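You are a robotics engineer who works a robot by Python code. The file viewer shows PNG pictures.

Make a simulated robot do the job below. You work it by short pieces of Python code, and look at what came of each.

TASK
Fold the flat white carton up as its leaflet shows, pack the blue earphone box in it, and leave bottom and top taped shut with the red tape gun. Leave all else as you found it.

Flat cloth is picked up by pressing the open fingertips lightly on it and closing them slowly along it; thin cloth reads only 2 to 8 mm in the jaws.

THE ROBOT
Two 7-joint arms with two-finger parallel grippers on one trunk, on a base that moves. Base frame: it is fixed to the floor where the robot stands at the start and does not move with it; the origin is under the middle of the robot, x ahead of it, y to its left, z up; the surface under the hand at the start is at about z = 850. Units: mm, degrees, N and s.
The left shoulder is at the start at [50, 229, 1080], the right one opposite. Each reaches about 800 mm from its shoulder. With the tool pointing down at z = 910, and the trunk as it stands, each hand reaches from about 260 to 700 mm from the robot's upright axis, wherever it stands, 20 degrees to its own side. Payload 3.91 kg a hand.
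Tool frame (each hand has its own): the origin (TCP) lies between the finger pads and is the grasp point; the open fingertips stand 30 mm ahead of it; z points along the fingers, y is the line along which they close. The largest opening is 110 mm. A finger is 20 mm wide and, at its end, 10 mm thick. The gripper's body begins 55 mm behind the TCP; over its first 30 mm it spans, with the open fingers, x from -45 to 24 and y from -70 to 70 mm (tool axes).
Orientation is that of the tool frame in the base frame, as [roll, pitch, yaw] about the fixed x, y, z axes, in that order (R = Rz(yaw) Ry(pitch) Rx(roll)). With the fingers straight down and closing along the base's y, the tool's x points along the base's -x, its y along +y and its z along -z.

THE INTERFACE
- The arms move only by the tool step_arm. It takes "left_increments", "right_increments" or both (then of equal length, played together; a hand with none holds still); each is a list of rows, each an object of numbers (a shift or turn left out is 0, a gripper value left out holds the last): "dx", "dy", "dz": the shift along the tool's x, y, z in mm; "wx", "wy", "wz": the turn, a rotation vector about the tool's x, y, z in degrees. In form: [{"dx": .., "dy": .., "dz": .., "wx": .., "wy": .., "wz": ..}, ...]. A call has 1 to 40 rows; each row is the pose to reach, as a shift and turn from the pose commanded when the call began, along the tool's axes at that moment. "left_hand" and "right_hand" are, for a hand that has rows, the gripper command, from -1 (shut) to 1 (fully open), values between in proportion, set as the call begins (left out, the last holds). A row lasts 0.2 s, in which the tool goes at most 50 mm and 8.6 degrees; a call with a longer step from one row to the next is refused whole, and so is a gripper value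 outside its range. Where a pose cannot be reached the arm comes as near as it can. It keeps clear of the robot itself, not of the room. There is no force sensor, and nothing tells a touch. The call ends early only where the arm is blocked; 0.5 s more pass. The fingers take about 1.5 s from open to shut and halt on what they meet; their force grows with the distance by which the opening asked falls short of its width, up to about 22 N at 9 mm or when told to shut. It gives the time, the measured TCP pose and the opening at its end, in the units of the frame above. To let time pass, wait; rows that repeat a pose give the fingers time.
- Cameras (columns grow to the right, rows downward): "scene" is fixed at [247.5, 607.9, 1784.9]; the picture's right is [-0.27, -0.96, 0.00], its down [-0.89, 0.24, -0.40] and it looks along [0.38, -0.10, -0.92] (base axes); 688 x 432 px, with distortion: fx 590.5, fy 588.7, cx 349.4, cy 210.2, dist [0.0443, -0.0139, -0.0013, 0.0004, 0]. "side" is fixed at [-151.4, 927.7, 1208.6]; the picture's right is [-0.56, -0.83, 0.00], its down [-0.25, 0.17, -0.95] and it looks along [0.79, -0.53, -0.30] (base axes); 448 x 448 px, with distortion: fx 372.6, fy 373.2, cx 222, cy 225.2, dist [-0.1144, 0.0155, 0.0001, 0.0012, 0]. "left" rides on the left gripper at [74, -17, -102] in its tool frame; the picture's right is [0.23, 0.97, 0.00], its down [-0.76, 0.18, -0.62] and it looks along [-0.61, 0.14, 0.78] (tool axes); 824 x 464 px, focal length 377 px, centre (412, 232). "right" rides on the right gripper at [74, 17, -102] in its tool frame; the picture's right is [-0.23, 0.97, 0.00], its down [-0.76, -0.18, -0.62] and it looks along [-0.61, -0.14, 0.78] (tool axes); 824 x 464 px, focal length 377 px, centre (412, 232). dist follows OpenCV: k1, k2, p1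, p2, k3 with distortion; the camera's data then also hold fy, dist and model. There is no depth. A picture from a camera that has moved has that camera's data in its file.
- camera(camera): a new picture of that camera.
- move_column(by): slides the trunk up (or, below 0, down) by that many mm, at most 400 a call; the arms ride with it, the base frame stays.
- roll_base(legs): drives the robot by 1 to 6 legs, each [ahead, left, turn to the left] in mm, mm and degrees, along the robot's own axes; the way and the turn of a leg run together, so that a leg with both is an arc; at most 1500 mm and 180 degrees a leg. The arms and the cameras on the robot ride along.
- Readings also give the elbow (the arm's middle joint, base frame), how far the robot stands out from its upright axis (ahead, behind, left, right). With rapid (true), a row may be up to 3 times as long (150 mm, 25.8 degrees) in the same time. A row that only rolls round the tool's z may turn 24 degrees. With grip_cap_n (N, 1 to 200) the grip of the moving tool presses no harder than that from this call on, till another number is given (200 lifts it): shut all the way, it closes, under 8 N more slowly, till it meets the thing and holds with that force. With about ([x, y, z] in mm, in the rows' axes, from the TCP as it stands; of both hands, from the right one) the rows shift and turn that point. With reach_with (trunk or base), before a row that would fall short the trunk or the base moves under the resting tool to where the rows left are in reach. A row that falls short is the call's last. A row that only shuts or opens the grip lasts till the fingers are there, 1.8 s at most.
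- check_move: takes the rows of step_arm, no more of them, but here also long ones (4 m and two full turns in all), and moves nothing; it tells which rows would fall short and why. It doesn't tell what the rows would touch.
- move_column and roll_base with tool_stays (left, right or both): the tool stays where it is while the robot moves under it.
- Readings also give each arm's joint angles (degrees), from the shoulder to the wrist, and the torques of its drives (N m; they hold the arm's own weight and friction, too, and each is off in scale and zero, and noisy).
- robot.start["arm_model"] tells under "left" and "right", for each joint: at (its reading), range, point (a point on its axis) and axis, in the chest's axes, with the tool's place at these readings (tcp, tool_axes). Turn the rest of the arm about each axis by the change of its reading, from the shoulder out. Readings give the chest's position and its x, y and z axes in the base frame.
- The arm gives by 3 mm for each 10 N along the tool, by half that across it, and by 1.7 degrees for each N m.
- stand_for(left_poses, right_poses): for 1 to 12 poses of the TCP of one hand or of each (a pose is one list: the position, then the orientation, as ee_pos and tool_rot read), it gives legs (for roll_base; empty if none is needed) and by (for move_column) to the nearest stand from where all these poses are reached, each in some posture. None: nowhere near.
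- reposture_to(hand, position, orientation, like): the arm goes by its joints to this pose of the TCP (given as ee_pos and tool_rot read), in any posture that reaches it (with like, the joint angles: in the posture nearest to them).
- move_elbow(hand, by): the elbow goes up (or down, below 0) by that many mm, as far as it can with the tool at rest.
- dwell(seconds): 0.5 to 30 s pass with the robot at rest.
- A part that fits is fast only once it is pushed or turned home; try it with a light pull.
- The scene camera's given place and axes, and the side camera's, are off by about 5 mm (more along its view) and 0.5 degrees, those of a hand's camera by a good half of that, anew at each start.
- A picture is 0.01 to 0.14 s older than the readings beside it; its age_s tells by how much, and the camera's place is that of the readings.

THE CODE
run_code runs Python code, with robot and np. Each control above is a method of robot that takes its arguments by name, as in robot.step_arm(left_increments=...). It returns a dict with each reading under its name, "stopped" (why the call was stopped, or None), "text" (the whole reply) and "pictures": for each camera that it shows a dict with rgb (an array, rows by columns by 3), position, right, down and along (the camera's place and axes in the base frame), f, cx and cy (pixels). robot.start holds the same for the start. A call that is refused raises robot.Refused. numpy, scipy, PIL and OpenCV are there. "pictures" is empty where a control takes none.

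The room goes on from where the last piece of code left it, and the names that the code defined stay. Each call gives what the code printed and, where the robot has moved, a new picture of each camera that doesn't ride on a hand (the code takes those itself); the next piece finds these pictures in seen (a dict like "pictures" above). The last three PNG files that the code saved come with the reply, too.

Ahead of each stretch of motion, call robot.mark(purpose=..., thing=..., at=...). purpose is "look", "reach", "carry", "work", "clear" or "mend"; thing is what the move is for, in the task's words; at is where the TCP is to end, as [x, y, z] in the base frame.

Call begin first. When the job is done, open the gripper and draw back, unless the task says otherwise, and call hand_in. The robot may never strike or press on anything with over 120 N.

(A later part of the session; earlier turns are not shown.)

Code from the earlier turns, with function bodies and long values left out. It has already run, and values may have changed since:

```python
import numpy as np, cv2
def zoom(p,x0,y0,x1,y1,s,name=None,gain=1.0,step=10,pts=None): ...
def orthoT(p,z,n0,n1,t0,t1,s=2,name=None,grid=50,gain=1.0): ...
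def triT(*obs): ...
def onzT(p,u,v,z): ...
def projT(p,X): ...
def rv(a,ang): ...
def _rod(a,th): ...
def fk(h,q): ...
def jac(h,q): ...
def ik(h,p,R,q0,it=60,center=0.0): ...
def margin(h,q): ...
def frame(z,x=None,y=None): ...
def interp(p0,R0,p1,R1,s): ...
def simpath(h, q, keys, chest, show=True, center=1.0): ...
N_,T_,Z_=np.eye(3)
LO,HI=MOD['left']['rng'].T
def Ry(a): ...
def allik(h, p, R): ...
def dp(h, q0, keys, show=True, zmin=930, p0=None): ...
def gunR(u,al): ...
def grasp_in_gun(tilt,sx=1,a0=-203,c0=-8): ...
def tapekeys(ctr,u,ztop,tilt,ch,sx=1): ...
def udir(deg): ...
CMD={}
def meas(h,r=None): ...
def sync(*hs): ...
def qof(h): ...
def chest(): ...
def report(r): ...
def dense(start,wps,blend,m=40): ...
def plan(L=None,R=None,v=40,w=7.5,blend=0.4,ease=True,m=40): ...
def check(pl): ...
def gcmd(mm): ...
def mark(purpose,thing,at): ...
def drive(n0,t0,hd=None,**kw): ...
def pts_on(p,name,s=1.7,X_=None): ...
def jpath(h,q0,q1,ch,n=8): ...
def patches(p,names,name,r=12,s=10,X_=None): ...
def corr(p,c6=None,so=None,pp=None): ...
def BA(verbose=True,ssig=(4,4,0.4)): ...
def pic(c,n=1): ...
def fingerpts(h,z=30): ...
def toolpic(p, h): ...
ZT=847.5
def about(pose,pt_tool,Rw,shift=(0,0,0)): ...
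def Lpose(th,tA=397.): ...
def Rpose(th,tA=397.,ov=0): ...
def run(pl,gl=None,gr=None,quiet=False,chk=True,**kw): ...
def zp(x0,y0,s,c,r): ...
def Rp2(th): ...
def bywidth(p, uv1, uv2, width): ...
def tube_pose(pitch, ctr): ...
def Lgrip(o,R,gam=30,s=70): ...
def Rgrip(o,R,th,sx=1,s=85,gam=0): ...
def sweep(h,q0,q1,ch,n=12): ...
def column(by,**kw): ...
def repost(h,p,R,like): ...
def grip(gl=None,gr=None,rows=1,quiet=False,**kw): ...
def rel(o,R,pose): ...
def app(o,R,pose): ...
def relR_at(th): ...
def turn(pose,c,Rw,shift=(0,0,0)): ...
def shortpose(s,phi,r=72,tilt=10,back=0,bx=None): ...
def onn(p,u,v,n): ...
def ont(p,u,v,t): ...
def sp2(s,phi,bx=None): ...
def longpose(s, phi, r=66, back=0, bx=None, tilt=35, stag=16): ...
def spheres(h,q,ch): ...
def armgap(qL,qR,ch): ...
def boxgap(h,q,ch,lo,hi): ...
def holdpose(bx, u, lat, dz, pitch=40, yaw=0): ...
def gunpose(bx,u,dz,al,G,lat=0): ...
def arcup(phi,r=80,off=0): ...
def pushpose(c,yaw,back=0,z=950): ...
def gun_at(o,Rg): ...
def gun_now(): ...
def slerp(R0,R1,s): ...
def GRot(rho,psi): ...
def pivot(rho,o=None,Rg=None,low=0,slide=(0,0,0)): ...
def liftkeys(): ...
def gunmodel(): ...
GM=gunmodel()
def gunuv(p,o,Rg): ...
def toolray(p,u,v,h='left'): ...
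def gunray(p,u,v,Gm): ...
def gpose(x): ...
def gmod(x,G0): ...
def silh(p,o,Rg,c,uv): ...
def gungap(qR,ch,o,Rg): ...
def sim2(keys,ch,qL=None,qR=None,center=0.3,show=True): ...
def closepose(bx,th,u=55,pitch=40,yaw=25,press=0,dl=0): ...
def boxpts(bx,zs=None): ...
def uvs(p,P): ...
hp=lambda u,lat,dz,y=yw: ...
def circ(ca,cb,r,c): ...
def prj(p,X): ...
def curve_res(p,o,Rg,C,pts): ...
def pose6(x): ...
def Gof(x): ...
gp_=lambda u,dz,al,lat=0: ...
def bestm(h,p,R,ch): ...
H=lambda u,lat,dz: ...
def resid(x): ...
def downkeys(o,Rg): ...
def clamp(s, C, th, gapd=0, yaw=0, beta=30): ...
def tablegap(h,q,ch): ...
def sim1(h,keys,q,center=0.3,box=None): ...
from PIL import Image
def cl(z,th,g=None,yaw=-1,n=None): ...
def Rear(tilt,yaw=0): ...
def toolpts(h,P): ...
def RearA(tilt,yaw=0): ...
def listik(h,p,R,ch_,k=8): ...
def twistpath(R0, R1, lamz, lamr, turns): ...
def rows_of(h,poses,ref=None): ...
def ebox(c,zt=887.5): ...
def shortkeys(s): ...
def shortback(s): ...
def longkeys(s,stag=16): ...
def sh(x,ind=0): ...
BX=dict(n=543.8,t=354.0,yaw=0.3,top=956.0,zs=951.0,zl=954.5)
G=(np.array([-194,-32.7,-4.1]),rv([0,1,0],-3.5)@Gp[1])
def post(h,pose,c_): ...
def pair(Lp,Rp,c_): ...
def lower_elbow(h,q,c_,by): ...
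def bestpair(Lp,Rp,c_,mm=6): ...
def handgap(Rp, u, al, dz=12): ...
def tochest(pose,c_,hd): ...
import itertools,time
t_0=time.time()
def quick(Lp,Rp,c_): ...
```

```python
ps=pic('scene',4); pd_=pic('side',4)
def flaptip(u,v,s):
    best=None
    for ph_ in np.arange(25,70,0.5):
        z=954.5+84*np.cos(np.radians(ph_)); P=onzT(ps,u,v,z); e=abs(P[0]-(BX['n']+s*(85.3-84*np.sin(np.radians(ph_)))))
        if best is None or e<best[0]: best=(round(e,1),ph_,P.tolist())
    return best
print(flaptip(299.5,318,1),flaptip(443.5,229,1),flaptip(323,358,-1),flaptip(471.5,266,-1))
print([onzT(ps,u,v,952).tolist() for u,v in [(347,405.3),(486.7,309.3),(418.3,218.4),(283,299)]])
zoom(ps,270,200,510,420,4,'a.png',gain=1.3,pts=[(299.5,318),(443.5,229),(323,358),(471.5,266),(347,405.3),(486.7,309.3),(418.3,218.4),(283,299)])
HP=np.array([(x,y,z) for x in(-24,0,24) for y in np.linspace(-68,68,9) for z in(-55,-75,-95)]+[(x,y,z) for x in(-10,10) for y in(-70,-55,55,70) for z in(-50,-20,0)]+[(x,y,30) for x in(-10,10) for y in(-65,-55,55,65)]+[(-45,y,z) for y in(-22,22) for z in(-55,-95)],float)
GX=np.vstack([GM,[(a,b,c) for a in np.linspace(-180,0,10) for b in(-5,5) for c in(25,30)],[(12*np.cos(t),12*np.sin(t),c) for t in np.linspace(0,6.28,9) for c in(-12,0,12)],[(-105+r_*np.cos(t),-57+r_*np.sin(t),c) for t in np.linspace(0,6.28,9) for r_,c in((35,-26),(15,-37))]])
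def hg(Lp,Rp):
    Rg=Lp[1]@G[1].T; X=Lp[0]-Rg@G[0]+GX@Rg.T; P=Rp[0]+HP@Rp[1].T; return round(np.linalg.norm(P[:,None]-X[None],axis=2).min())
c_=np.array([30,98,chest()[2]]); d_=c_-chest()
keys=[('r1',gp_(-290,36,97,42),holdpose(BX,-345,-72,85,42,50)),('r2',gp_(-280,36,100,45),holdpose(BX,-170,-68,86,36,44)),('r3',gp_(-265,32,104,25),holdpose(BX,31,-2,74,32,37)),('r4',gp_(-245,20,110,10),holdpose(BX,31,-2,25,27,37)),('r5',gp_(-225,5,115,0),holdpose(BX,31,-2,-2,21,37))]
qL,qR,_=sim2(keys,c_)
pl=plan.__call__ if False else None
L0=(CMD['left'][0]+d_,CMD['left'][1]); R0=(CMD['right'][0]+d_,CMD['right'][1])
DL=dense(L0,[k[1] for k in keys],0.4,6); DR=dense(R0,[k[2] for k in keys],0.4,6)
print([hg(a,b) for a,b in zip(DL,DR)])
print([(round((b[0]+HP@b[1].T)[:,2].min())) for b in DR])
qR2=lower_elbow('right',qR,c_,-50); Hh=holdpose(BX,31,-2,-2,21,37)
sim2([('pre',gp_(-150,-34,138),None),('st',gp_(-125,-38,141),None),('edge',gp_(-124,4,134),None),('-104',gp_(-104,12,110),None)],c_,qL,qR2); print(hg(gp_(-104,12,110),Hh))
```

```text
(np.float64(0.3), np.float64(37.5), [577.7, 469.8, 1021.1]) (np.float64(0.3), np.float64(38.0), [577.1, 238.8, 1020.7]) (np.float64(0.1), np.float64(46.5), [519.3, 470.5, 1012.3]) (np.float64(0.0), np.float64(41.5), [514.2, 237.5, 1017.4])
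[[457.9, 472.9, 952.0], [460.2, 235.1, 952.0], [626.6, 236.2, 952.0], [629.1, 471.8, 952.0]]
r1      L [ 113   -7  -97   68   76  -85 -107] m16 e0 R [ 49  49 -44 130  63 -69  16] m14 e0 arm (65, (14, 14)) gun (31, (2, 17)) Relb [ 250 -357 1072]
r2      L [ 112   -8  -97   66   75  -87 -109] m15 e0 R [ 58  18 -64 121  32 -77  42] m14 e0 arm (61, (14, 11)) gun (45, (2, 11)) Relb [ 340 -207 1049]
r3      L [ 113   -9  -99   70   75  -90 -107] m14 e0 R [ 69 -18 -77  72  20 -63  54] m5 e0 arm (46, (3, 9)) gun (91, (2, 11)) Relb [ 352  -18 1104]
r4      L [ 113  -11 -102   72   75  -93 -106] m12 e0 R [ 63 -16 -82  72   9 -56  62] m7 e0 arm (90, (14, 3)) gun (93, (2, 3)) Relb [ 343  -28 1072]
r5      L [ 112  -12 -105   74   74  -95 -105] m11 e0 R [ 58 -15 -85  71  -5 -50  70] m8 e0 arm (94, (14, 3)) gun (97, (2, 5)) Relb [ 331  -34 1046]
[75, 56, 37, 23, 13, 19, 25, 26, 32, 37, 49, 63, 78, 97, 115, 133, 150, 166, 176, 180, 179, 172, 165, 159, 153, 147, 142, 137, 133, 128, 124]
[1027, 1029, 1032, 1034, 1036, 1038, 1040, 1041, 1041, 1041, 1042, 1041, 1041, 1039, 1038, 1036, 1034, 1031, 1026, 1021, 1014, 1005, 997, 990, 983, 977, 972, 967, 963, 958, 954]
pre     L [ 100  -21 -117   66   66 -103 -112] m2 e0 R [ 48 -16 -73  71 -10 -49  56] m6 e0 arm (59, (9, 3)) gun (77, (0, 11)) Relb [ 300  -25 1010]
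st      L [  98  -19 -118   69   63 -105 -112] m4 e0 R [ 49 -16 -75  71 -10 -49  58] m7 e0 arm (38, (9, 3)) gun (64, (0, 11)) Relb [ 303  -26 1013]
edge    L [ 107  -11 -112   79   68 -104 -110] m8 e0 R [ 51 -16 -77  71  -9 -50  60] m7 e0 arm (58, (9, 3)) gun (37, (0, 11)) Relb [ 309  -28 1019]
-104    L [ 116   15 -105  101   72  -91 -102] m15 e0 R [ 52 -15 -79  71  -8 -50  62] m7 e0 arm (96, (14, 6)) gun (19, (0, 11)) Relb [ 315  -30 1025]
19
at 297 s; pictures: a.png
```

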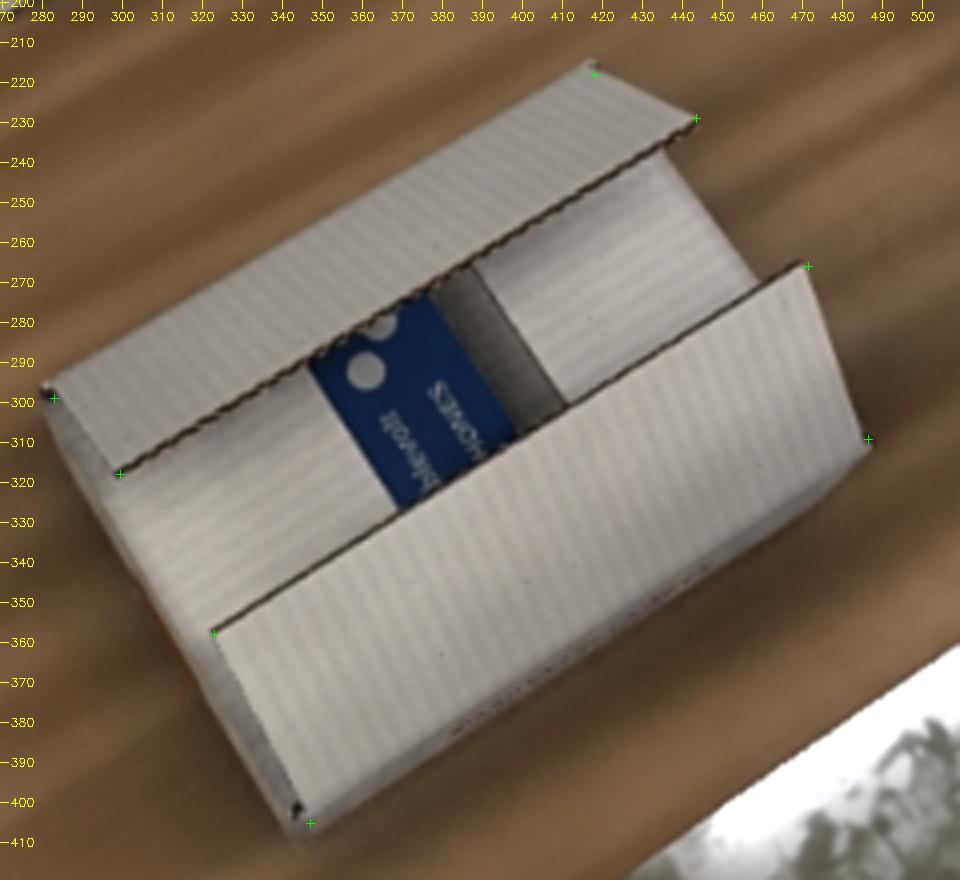

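```python
cs=np.array([onzT(ps,u,v,951) for u,v in [(344,402),(484,306.5),(418,216),(281.5,297.5)]]); print(cs.tolist(),cs.mean(0))
BX.update(n=round(float(cs[[0,2,3],0]@[0.5,0.25,0.25]),1),t=round(float(cs[[0,2,3],1]@[0.25,0.5,0.25]),1)); print(BX)
print(flaptip(299.5,318,1),flaptip(443.5,229,1),flaptip(323,358,-1),flaptip(471.5,266,-1))
HU=44
def inkeys():
    return [('r0',gp_(-295,34,96,35),holdpose(BX,-425,-88,82,43,56)),('r1',gp_(-290,36,97,45),holdpose(BX,-320,-80,85,41,50)),('r2',gp_(-280,36,100,45),holdpose(BX,-160,-70,86,36,46)),('r3',gp_(-265,32,104,25),holdpose(BX,HU,-1,76,31,45))]
keys=inkeys()
qL,qR,_=sim2(keys+[('r4',gp_(-245,20,110,10),holdpose(BX,HU,-1,25,26,45)),('r5',gp_(-225,5,115,0),holdpose(BX,HU,-1,-2,21,45))],c_)
DL=dense(L0,[k[1] for k in keys],0.4,6); DR=dense(R0,[k[2] for k in keys],0.4,6)
print([hg(a,b) for a,b in zip(DL,DR)])
qR2=lower_elbow('right',qR,c_,-50); Hh=holdpose(BX,HU,-1,-2,21,45)
sim2([('pre',gp_(-150,-34,138),None),('st',gp_(-125,-38,141),None),('edge',gp_(-124,4,134),None),('-104',gp_(-106,12,110),None)],c_,qL,qR2); print(hg(gp_(-106,12,110),Hh))
mark('carry','red tape gun',gp_(-265,32,104,25)[0])
r=drive(32,102); sync(); report(r)
```

```text
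[[463.7, 474.0, 951.0], [465.5, 235.5, 951.0], [630.4, 234.0, 951.0], [632.5, 472.5, 951.0]] [548.025 354.    951.   ]
{'n': 547.6, 't': 353.6, 'yaw': 0.3, 'top': 956.0, 'zs': 951.0, 'zl': 954.5}
(np.float64(0.0), np.float64(40.5), [578.3, 469.7, 1018.4]) (np.float64(0.1), np.float64(41.0), [577.7, 237.8, 1017.9]) (np.float64(0.1), np.float64(42.0), [518.6, 470.8, 1016.9]) (np.float64(0.2), np.float64(38.0), [513.8, 238.7, 1020.7])
r0      L [ 113   -6  -97   69   76  -85 -106] m17 e0 R [ 39  66 -33 128  85 -61  -6] m16 e0 arm (94, (12, 14)) gun (58, (2, 17)) Relb [ 180 -410 1107]
r1      L [ 112   -7  -96   66   75  -85 -109] m16 e0 R [ 50  45 -47 131  59 -70  20] m13 e0 arm (69, (14, 14)) gun (55, (2, 17)) Relb [ 263 -341 1065]
r2      L [ 112   -9  -97   65   74  -87 -110] m14 e0 R [ 58  17 -64 119  33 -75  40] m14 e0 arm (63, (7, 9)) gun (52, (2, 11)) Relb [ 342 -203 1051]
r3      L [ 113   -9  -98   69   75  -90 -108] m14 e0 R [ 70 -17 -76  69  26 -54  45] m6 e0 arm (49, (3, 9)) gun (95, (2, 11)) Relb [ 355  -23 1105]
r4      L [ 113  -11 -101   71   75  -93 -107] m12 e0 R [ 63 -15 -80  69  14 -46  53] m8 e0 arm (95, (14, 3)) gun (96, (2, 5)) Relb [ 343  -32 1070]
r5      L [ 111  -12 -104   73   74  -95 -106] m11 e0 R [ 57 -14 -82  68   1 -40  59] m9 e0 arm (99, (14, 3)) gun (92, (2, 5)) Relb [ 330  -37 1043]
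[75, 67, 59, 54, 52, 50, 46, 43, 40, 39, 39, 35, 36, 40, 42, 51, 60, 73, 89, 104, 119, 135, 156, 174, 196]
pre     L [  99  -21 -117   65   65 -103 -113] m2 e0 R [ 48 -16 -70  68  -1 -40  44] m6 e0 arm (61, (9, 3)) gun (78, (0, 11)) Relb [ 301  -26 1010]
st      L [  97  -19 -118   68   62 -105 -113] m4 e0 R [ 49 -16 -71  68  -1 -40  46] m7 e0 arm (39, (9, 3)) gun (64, (0, 11)) Relb [ 305  -28 1014]
edge    L [ 106  -11 -112   78   67 -104 -111] m8 e0 R [ 51 -15 -74  68  -1 -40  49] m8 e0 arm (58, (9, 3)) gun (36, (0, 11)) Relb [ 312  -31 1021]
-104    L [ 115   15 -104  100   72  -91 -103] m15 e0 R [ 53 -15 -77  68   0 -40  53] m8 e0 arm (87, (14, 6)) gun (18, (0, 11)) Relb [ 319  -34 1029]
19
l [ 5.0340e+02 -2.0000e-01  1.1783e+03] z [ 0.62  0.08 -0.78] gap 21.7 dev [0. 0. 0.] 0.0 deg 
   q [116, -4, -94, 87, 78, -91, -92] tq [15.14, 3.38, 6.01, -2.01, -0.88, -0.08, 0.05] elb [ 359.  286. 1336.]
r [ 444.5 -137.1 1058.7] z [ 0.3   0.65 -0.7 ] gap 40.0 dev [0. 0. 0.] 0.0 deg 
   q [32, 75, -27, 122, 103, -61, -34] tq [6.43, 6.61, 6.24, 0.13, 0.19, 0.72, 0.19] elb [ 146. -432. 1134.]
chest [  33.2   95.6 1202.9] base [6.1, 105.3, 17.1] t 299.0
at 299 s; pictures: scene, side
```

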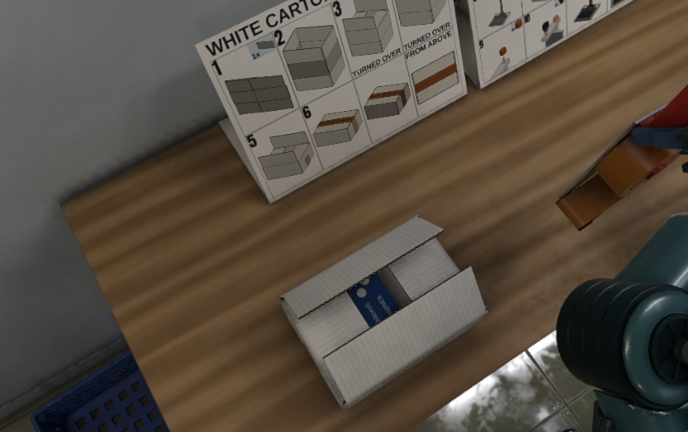

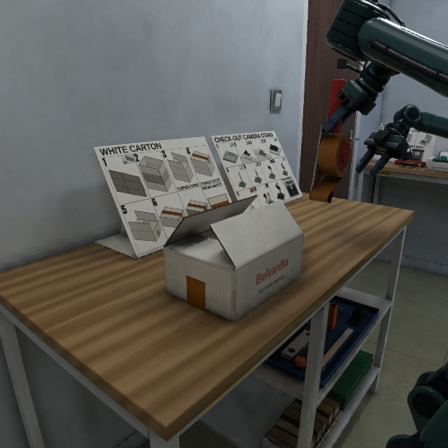

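```python
keys=inkeys()
pl=plan(L=[k[1] for k in keys],R=[k[2] for k in keys],v=34)
print([hg(a,b) for a,b in zip(pl['left'],pl['right'])])
c=check(pl)
if 'every row is in reach' in c['text']:
    mark('reach','white carton',keys[-1][2][0])
    r=run(pl,gr=110)
    ps=pic('scene',3); pR_=pic('right',2); pL=pic('left',2)
    tips=np.array([(578.3,469.7,1018.4),(577.7,237.8,1017.9),(518,470.8,1018),(515,238.7,1019)])
    ft=toolpts('right',[(10,y,30) for y in(-65,-55,55,65)]); print(ft.round(1))
    zoom(ps,270,180,560,420,4,'a.png',gain=1.3,pts=uvs(ps,np.vstack([tips,ft])))
    zoom(pR_,0,0,824,464,1.5,'b.png',gain=1.3,step=50,pts=uvs(pR_,np.vstack([tips,ft,ft-[0,0,20]])))
```

```text
[63, 51, 44, 39, 37, 36, 40, 47, 59, 74, 93, 108, 122, 137, 156, 173, 188, 196]
check (18 rows): every row is in reach
l [ 571.1   11.6 1169.2] z [ 0.62  0.19 -0.76] gap 21.7 dev [0.8 1.5 0.9] 0.2 deg 
   q [114, -8, -99, 71, 76, -89, -107] tq [16.0, 3.37, 5.25, -1.64, -0.98, -0.04, 0.03] elb [ 361.  258. 1319.]
r [ 532.8  384.8 1056.4] z [ 0.6   0.61 -0.52] gap 110.0 dev [0.9 1.9 0.4] 0.2 deg 
   q [61, -20, -65, 69, 18, -58, 35] tq [11.52, -5.57, 4.41, 3.7, -0.55, 0.8, 0.22] elb [ 335.   -8. 1072.]
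chest [  32.8   96.1 1202.1] base [6.0, 105.7, 17.1] t 303.7
[[ 593.6  353.8 1032.6]
 [ 586.5  360.9 1032.5]
 [ 508.1  438.  1032.2]
 [ 501.   445.1 1032.2]]
at 304 s; pictures: scene, side, a.png, b.png
```

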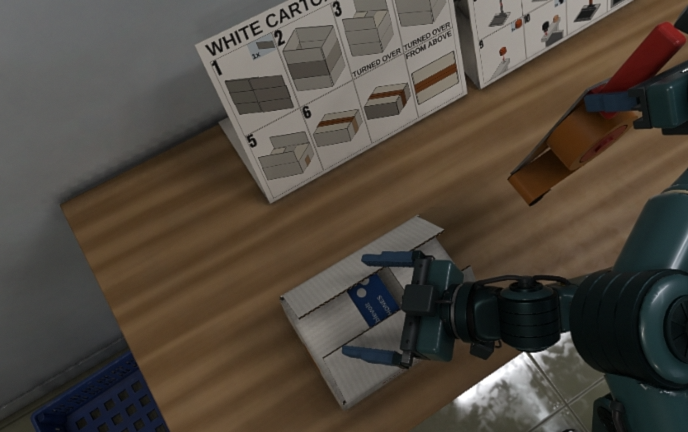

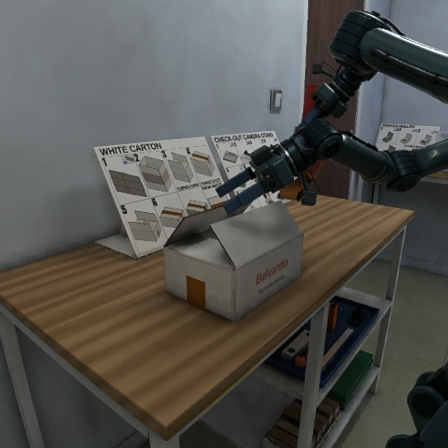

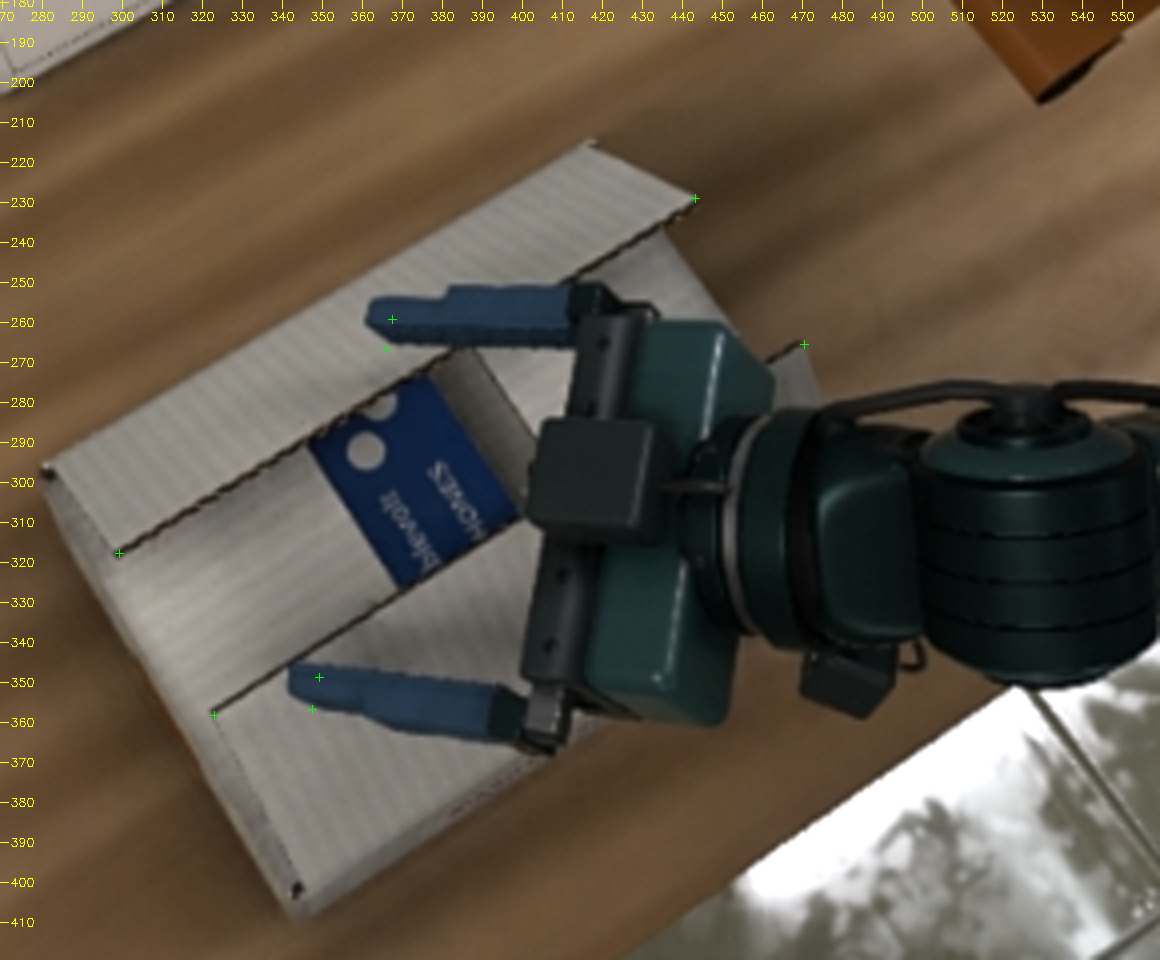

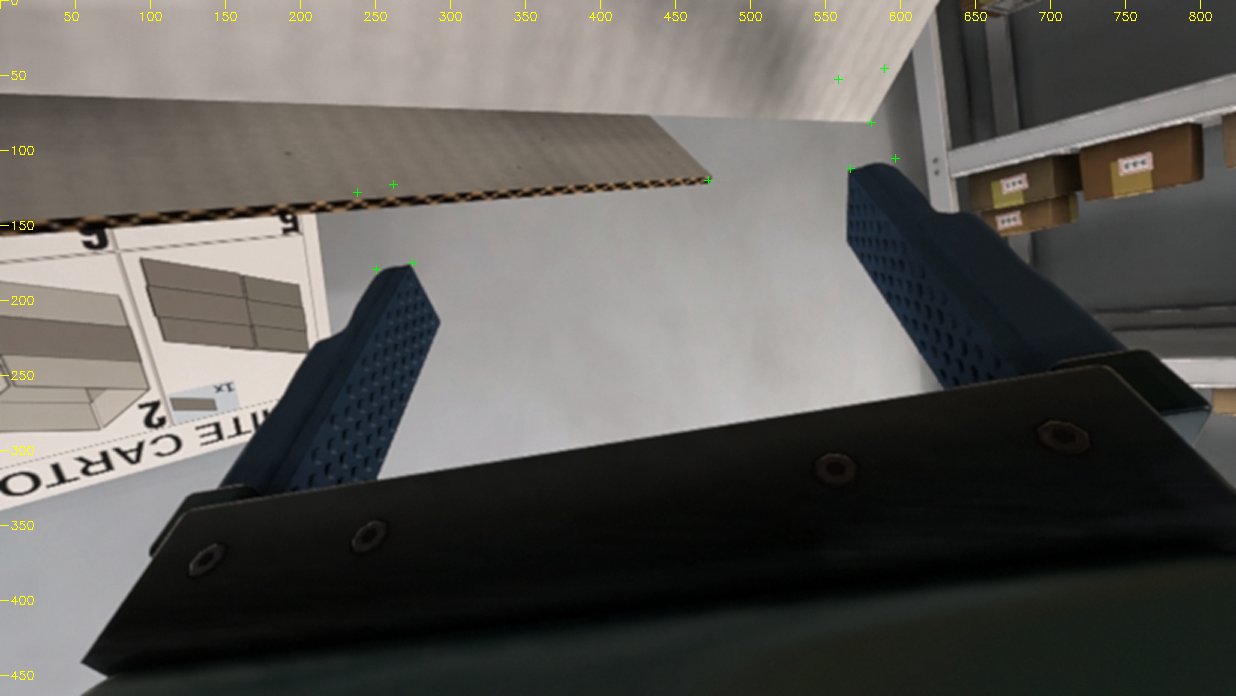

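```python
HH=lambda dz,pt=21,lat=-1,u=HU,yw_=45: holdpose(BX,u,lat,dz,pt,yw_)
pl=plan(L=[gp_(-250,22,109,12),gp_(-235,12,113,4),gp_(-228,6,115,0)],R=[HH(28,28),HH(0,22),HH(-14,21)],v=11)
c=check(pl)
mark('work','white carton',HH(-14)[0])
r=run(pl)
ps=pic('scene',3); pR_=pic('right',2); pd_=pic('side',3); pL=pic('left',2)
P=boxpts(BX,zs=(953,ZT))
zoom(ps,270,180,560,420,4,'a.png',gain=1.3,pts=uvs(ps,P))
zoom(pd_,150,150,340,330,5,'b.png',gain=1.5,pts=uvs(pd_,P))
zoom(pL,0,0,824,464,1.5,'c.png',gain=1.3,step=50,pts=uvs(pL,P))
```

```text
check (10 rows): every row is in reach
l [ 547.    14.1 1122.7] z [ 0.62  0.34 -0.71] gap 21.7 dev [ 1.7  0.1 -1.3] 0.2 deg 
   q [111, -12, -104, 74, 74, -95, -106] tq [15.51, 3.7, 5.12, -1.46, -1.01, -0.28, 0.02] elb [ 363.  242. 1309.]
r [525.3 382.2 973. ] z [ 0.66  0.68 -0.33] gap 110.0 dev [-3.9  2.  10.9] 1.6 deg 
   q [47, -16, -70, 68, -5, -38, 46] tq [2.63, -1.54, -0.41, -1.76, 0.93, -1.63, 0.15] elb [ 299.  -27. 1009.]
chest [  33.    94.1 1202.9] base [5.9, 105.7, 17.1] t 306.7
at 307 s; pictures: scene, side, a.png, b.png, c.png
```

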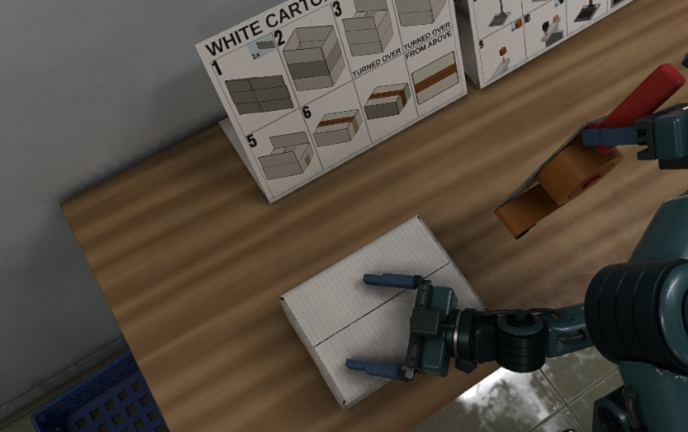

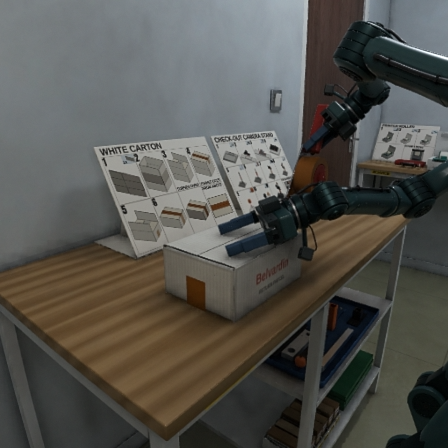

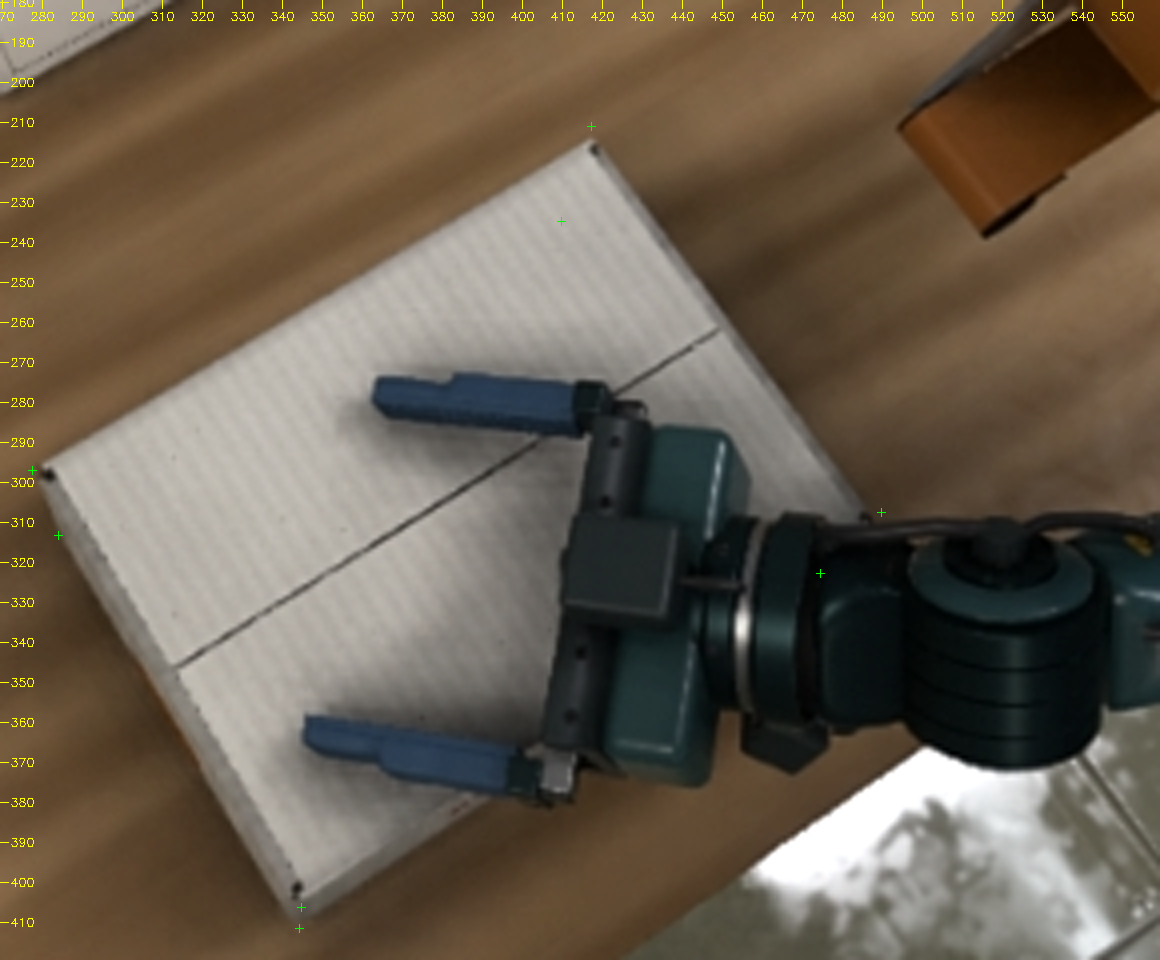

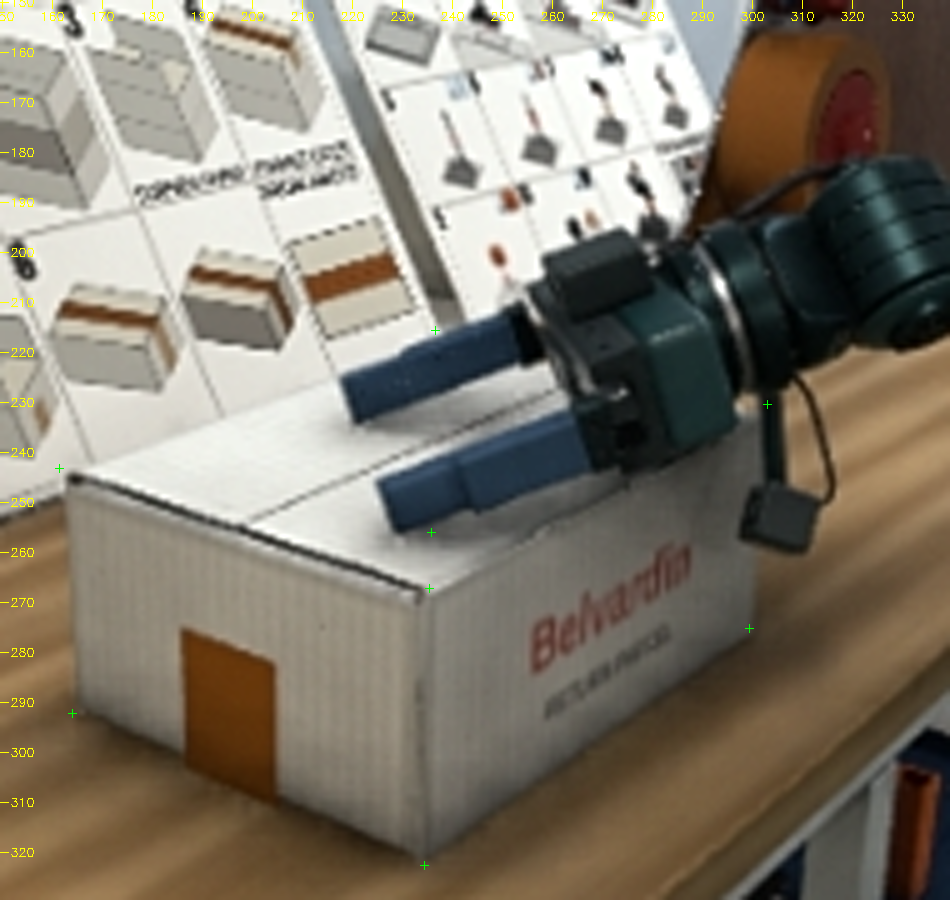

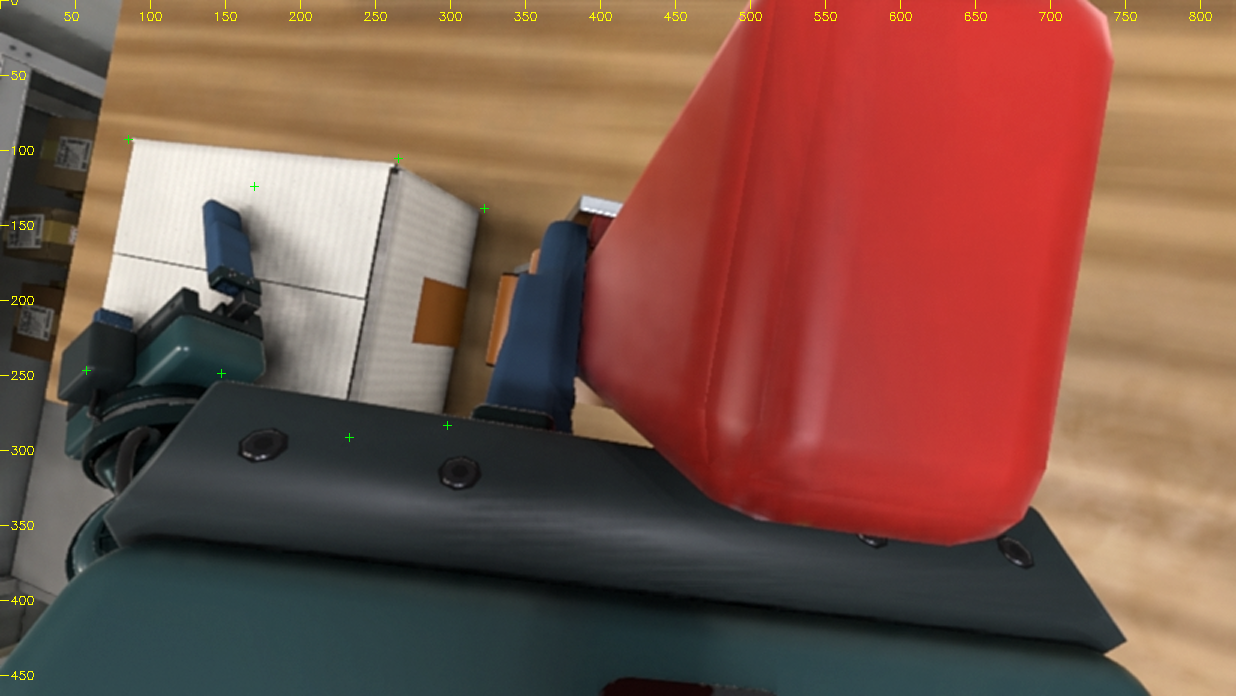

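```python
zoom(pL,60,80,350,280,4,'c.png',gain=1.1,step=10)
print('R end',triT((ps,449,261.6),(pL,243,199)))
print('L end',triT((ps,313.5,346.2),(pL,75.5,169)),triT((ps,313.5,346.2),(pd_,198.5,253.5)),triT((ps,313.5,346.2),(pL,75.5,169),(pd_,198.5,253.5)))
print('far R hole',triT((ps,418.3,216.5),(pL,263,112.5)))
for z in (953,955): print(z,onzT(ps,449,261.6,z),onzT(ps,313.5,346.2,z),onzT(pL,243,199,z),onzT(pL,75.5,169,z))
print('tail top',ont(pL,283,185,231.3),ont(pL,276,228,231.3))
print(toolpts('right',[(10,y,30) for y in(-60,60)]).round(1))
o_,Rg_=gun_now(); print('roller',o_.round(1),'cmd',(CMD['left'][0]-CMD['left'][1]@G[1].T@G[0]).round(1),uvs(pL,np.array([o_+Rg_@np.array(v,float) for v in ((0,12,25),(0,12,-25))])).round(1))
SK=[gp_(-175,-20,130),gp_(-146,-37,139),gp_(-125,-38,141)]
sim2([('k%d'%i,k,None) for i,k in enumerate(SK)],chest())
check(plan(L=SK+[gp_(-125,-5,141),gp_(-124.5,3.5,134),gp_(-115,6,120),gp_(-106,7,112)],v=20))
```

```text
R end (array([546.3, 237.8, 951.8]), [0.1, 0.1])
L end (array([548.2, 470. , 953. ]), [0.2, 0.2]) (array([547.7, 469.3, 952.3]), [1.0, 1.0]) (array([547.8, 469.5, 952.7]), [0.8, 0.5, 1.3])
far R hole (array([629.9, 233.9, 950.6]), [0.4, 0.4])
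953 [546.1 238.2 953. ] [548.4 470.  953. ] [546.1 236.7 953. ] [548.  469.9 953. ]
955 [545.8 238.8 955. ] [548.1 470.1 955. ] [546.1 235.  955. ] [548.  466.5 955. ]
tail top [568.9 231.3 905.7] [522.8 231.3 904.5]
[[585.7 358.2 953.5]
 [499.8 442.  953.7]]
roller [550.3 126.1 961. ] cmd [548.8 125.6 962. ] [[335.  178.6]
 [324.6 237.8]]
k0      L [ 105  -18 -113   70   70 -100 -109] m5 e0 R [ 49 -16 -73  68  -4 -39  50] m7 e0 arm (87, (9, 3)) gun (89, (0, 11)) Relb [ 308  -32 1015]
k1      L [  99  -21 -118   67   65 -103 -112] m2 e0 R [ 50 -15 -74  68  -4 -39  52] m8 e0 arm (41, (9, 3)) gun (75, (0, 11)) Relb [ 311  -34 1018]
k2      L [  98  -18 -118   70   63 -105 -112] m5 e0 R [ 51 -15 -75  68  -4 -39  53] m8 e0 arm (28, (9, 3)) gun (62, (0, 11)) Relb [ 314  -35 1020]
check (16 rows): every row is in reach
at 307 s; pictures: scene, side, c.png
```

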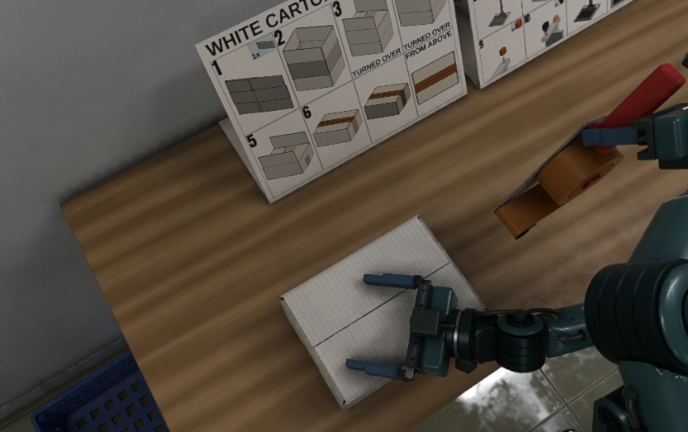

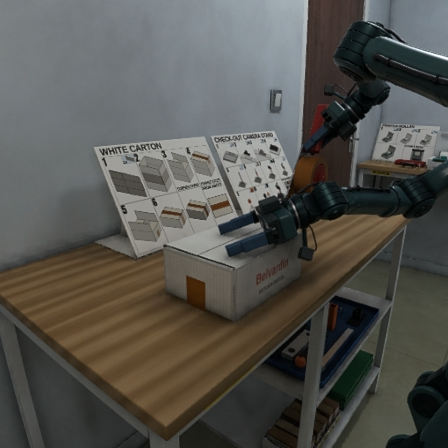

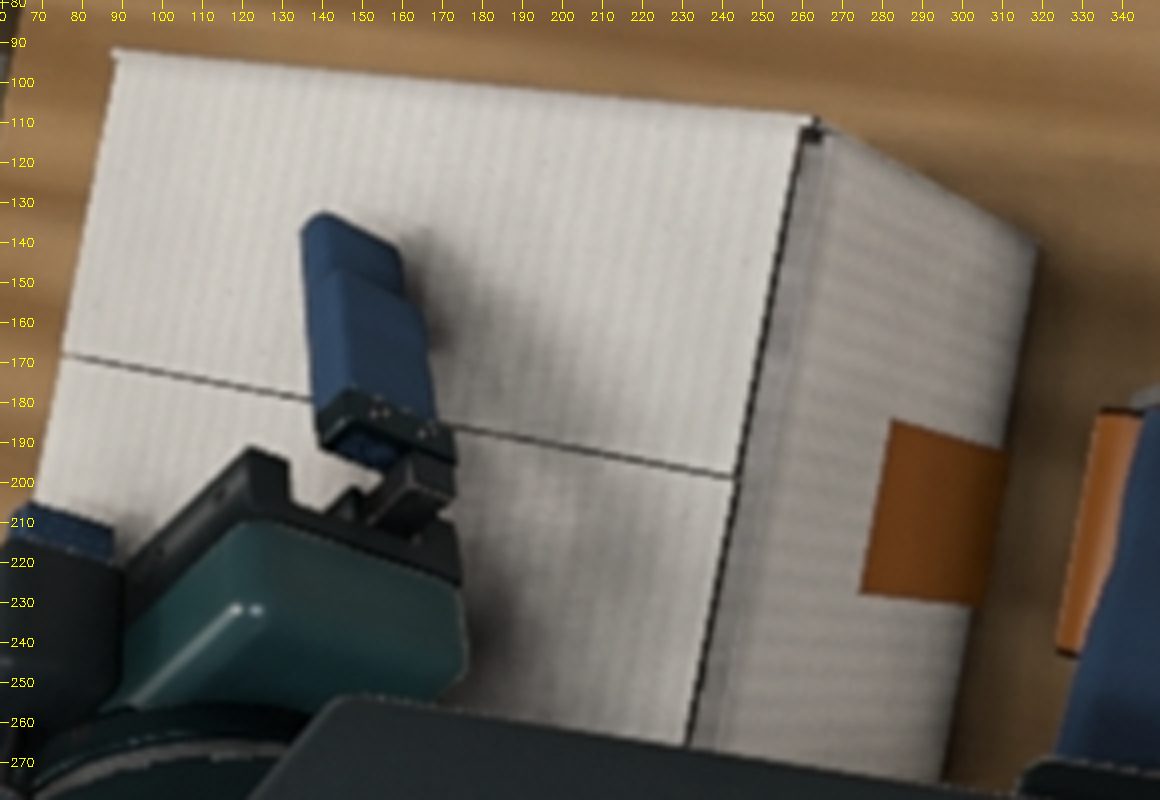

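```python
BXh=dict(BX); HH=lambda dz,pt=21,lat=-1,u=HU,yw_=45: holdpose(BXh,u,lat,dz,pt,yw_)
BX.update(n=547.1,t=353.8,yaw=-0.42,top=953.5)
mark('carry','red tape gun',gp_(-142,-37,140)[0])
r=run(plan(L=[gp_(-172,-20,130),gp_(-141,-37,140)],v=25,w=6),quiet=True)
mark('work','red tape gun',gp_(-125,-37,141)[0])
r=run(plan(L=[gp_(-125,-37,141)],v=5))
def roller():
    o_,Rg_=gun_now(); d=rv(Z_,BX['yaw']).T@(o_-[BX['n'],BX['t'],BX['top']]); return 'roller lat %.1f u %.1f dz %.1f'%tuple(d)
print(roller()); pL0=pic('left',2)
r=run(plan(L=[gp_(-125,-5,141)],v=9)); print(roller())
pL=pic('left',2); ps=pic('scene',3)
Image.fromarray(np.hstack([zoom(p,230,90,430,280,3.5,gain=1.2,step=20) for p in(pL0,pL)])).save('c.png')
zoom(ps,380,180,560,340,5,'a.png',gain=1.5)
```

```text
l [ 540.3   54.9 1011.4] z [ 0.63  0.59 -0.51] gap 22.0 dev [-0.5 -2.5 -1.8] 1.5 deg 
   q [102, -20, -122, 72, 68, -100, -109] tq [15.45, 4.37, 1.59, -2.09, -0.72, -1.97, -0.78] elb [ 363.  206. 1250.]
r [526.5 380.4 973.6] z [ 0.66  0.67 -0.33] gap 110.0 dev [-2.7  0.2 11.5] 1.6 deg 
   q [47, -16, -70, 68, -4, -39, 46] tq [3.96, -1.57, 0.19, -1.99, 0.82, -1.48, 0.22] elb [ 300.  -28. 1005.]
chest [  32.7   94.1 1201.7] base [6.0, 105.6, 17.1] t 309.9
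roller lat 0.7 u -130.0 dz -43.0
l [ 542.1   55.8 1044.4] z [ 0.63  0.58 -0.51] gap 22.1 dev [ 1.2 -1.7 -0.8] 1.9 deg 
   q [105, -18, -119, 74, 70, -102, -111] tq [16.53, 5.75, 1.75, -1.88, -0.88, -1.94, -0.82] elb [ 365.  214. 1266.]
r [526.6 380.6 973.6] z [ 0.66  0.67 -0.33] gap 110.0 dev [-2.6  0.4 11.5] 1.5 deg 
   q [47, -16, -70, 68, -4, -39, 46] tq [3.71, -1.79, 0.18, -1.92, 0.89, -1.49, 0.19] elb [ 300.  -28. 1005.]
chest [  32.9   94.2 1201.7] base [6.0, 105.7, 17.1] t 311.3
roller lat 3.1 u -129.8 dz -11.0
at 311 s; pictures: scene, side, c.png, a.png
```

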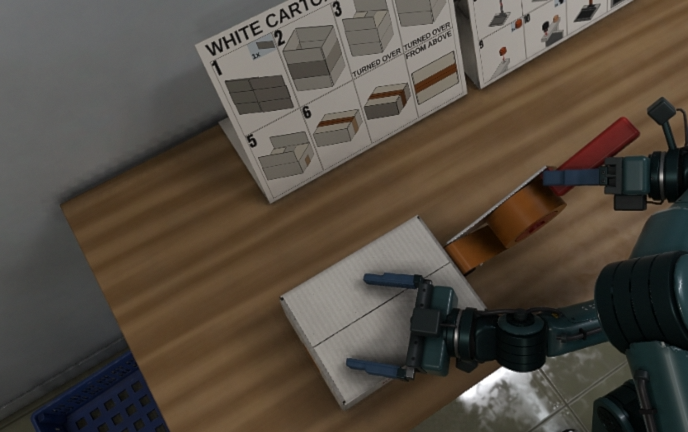

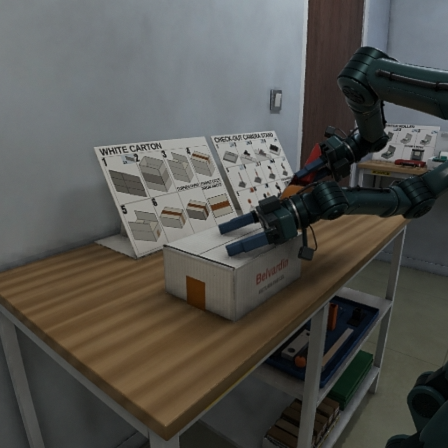

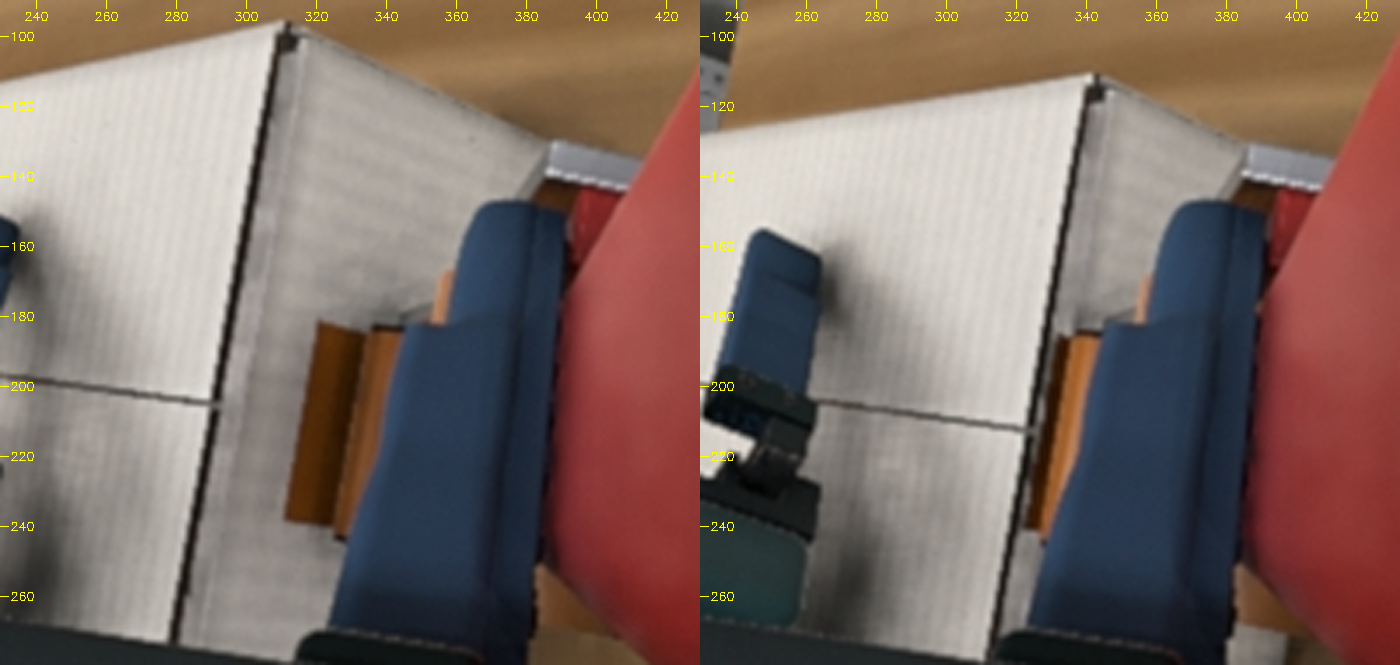

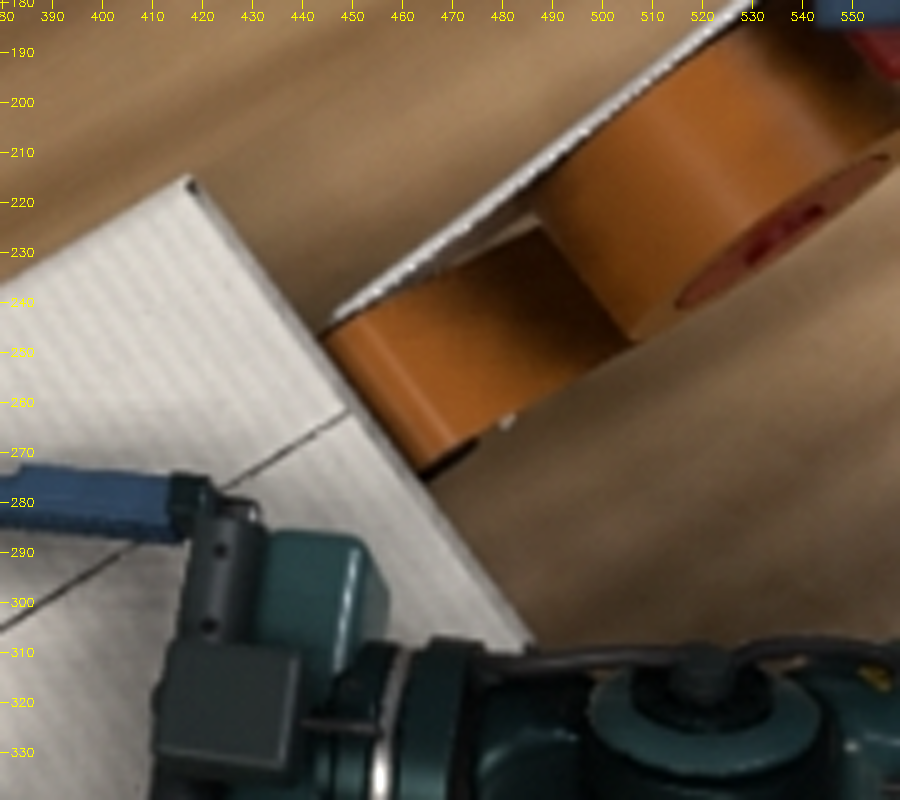

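```python
print(ont(pL0,320.5,181.5,231.5),ont(pL,332,186,231.5))
K=[gp_(-126,1.5,138),gp_(-124.5,3.5,134),gp_(-121,6,128),gp_(-115,6,120),gp_(-105,6.5,110)]
print([hg(k,meas('right')) for k in K])
mark('work','red tape gun',K[-1][0])
r=run(plan(L=K,v=9,w=4)); print(roller())
pL=pic('left',2); ps=pic('scene',3)
zoom(pL,180,60,430,280,4,'c.png',gain=1.2,step=20)
zoom(ps,380,180,560,340,5,'a.png',gain=1.5)
```

```text
[569.9 231.5 932. ] [569.4 231.5 953.6]
[36, 34, 30, 26, 20]
l [ 540.3  153.4 1131.1] z [ 0.62  0.27 -0.73] gap 22.0 dev [-1.2  1.7 -0. ] 1.0 deg 
   q [115, 16, -105, 102, 71, -91, -103] tq [13.48, 0.61, 4.98, -1.15, -0.41, 0.2, 0.37] elb [ 362.  391. 1325.]
r [526.3 381.  973.6] z [ 0.66  0.67 -0.33] gap 110.0 dev [-2.9  0.8 11.5] 1.6 deg 
   q [47, -16, -70, 68, -4, -39, 46] tq [3.78, -1.43, 0.42, -1.39, 0.88, -1.5, 0.17] elb [ 300.  -28. 1005.]
chest [  30.6   95.6 1200.9] base [6.0, 105.7, 17.1] t 315.0
roller lat -1.2 u -100.4 dz 8.2
at 315 s; pictures: scene, side, c.png, a.png
```

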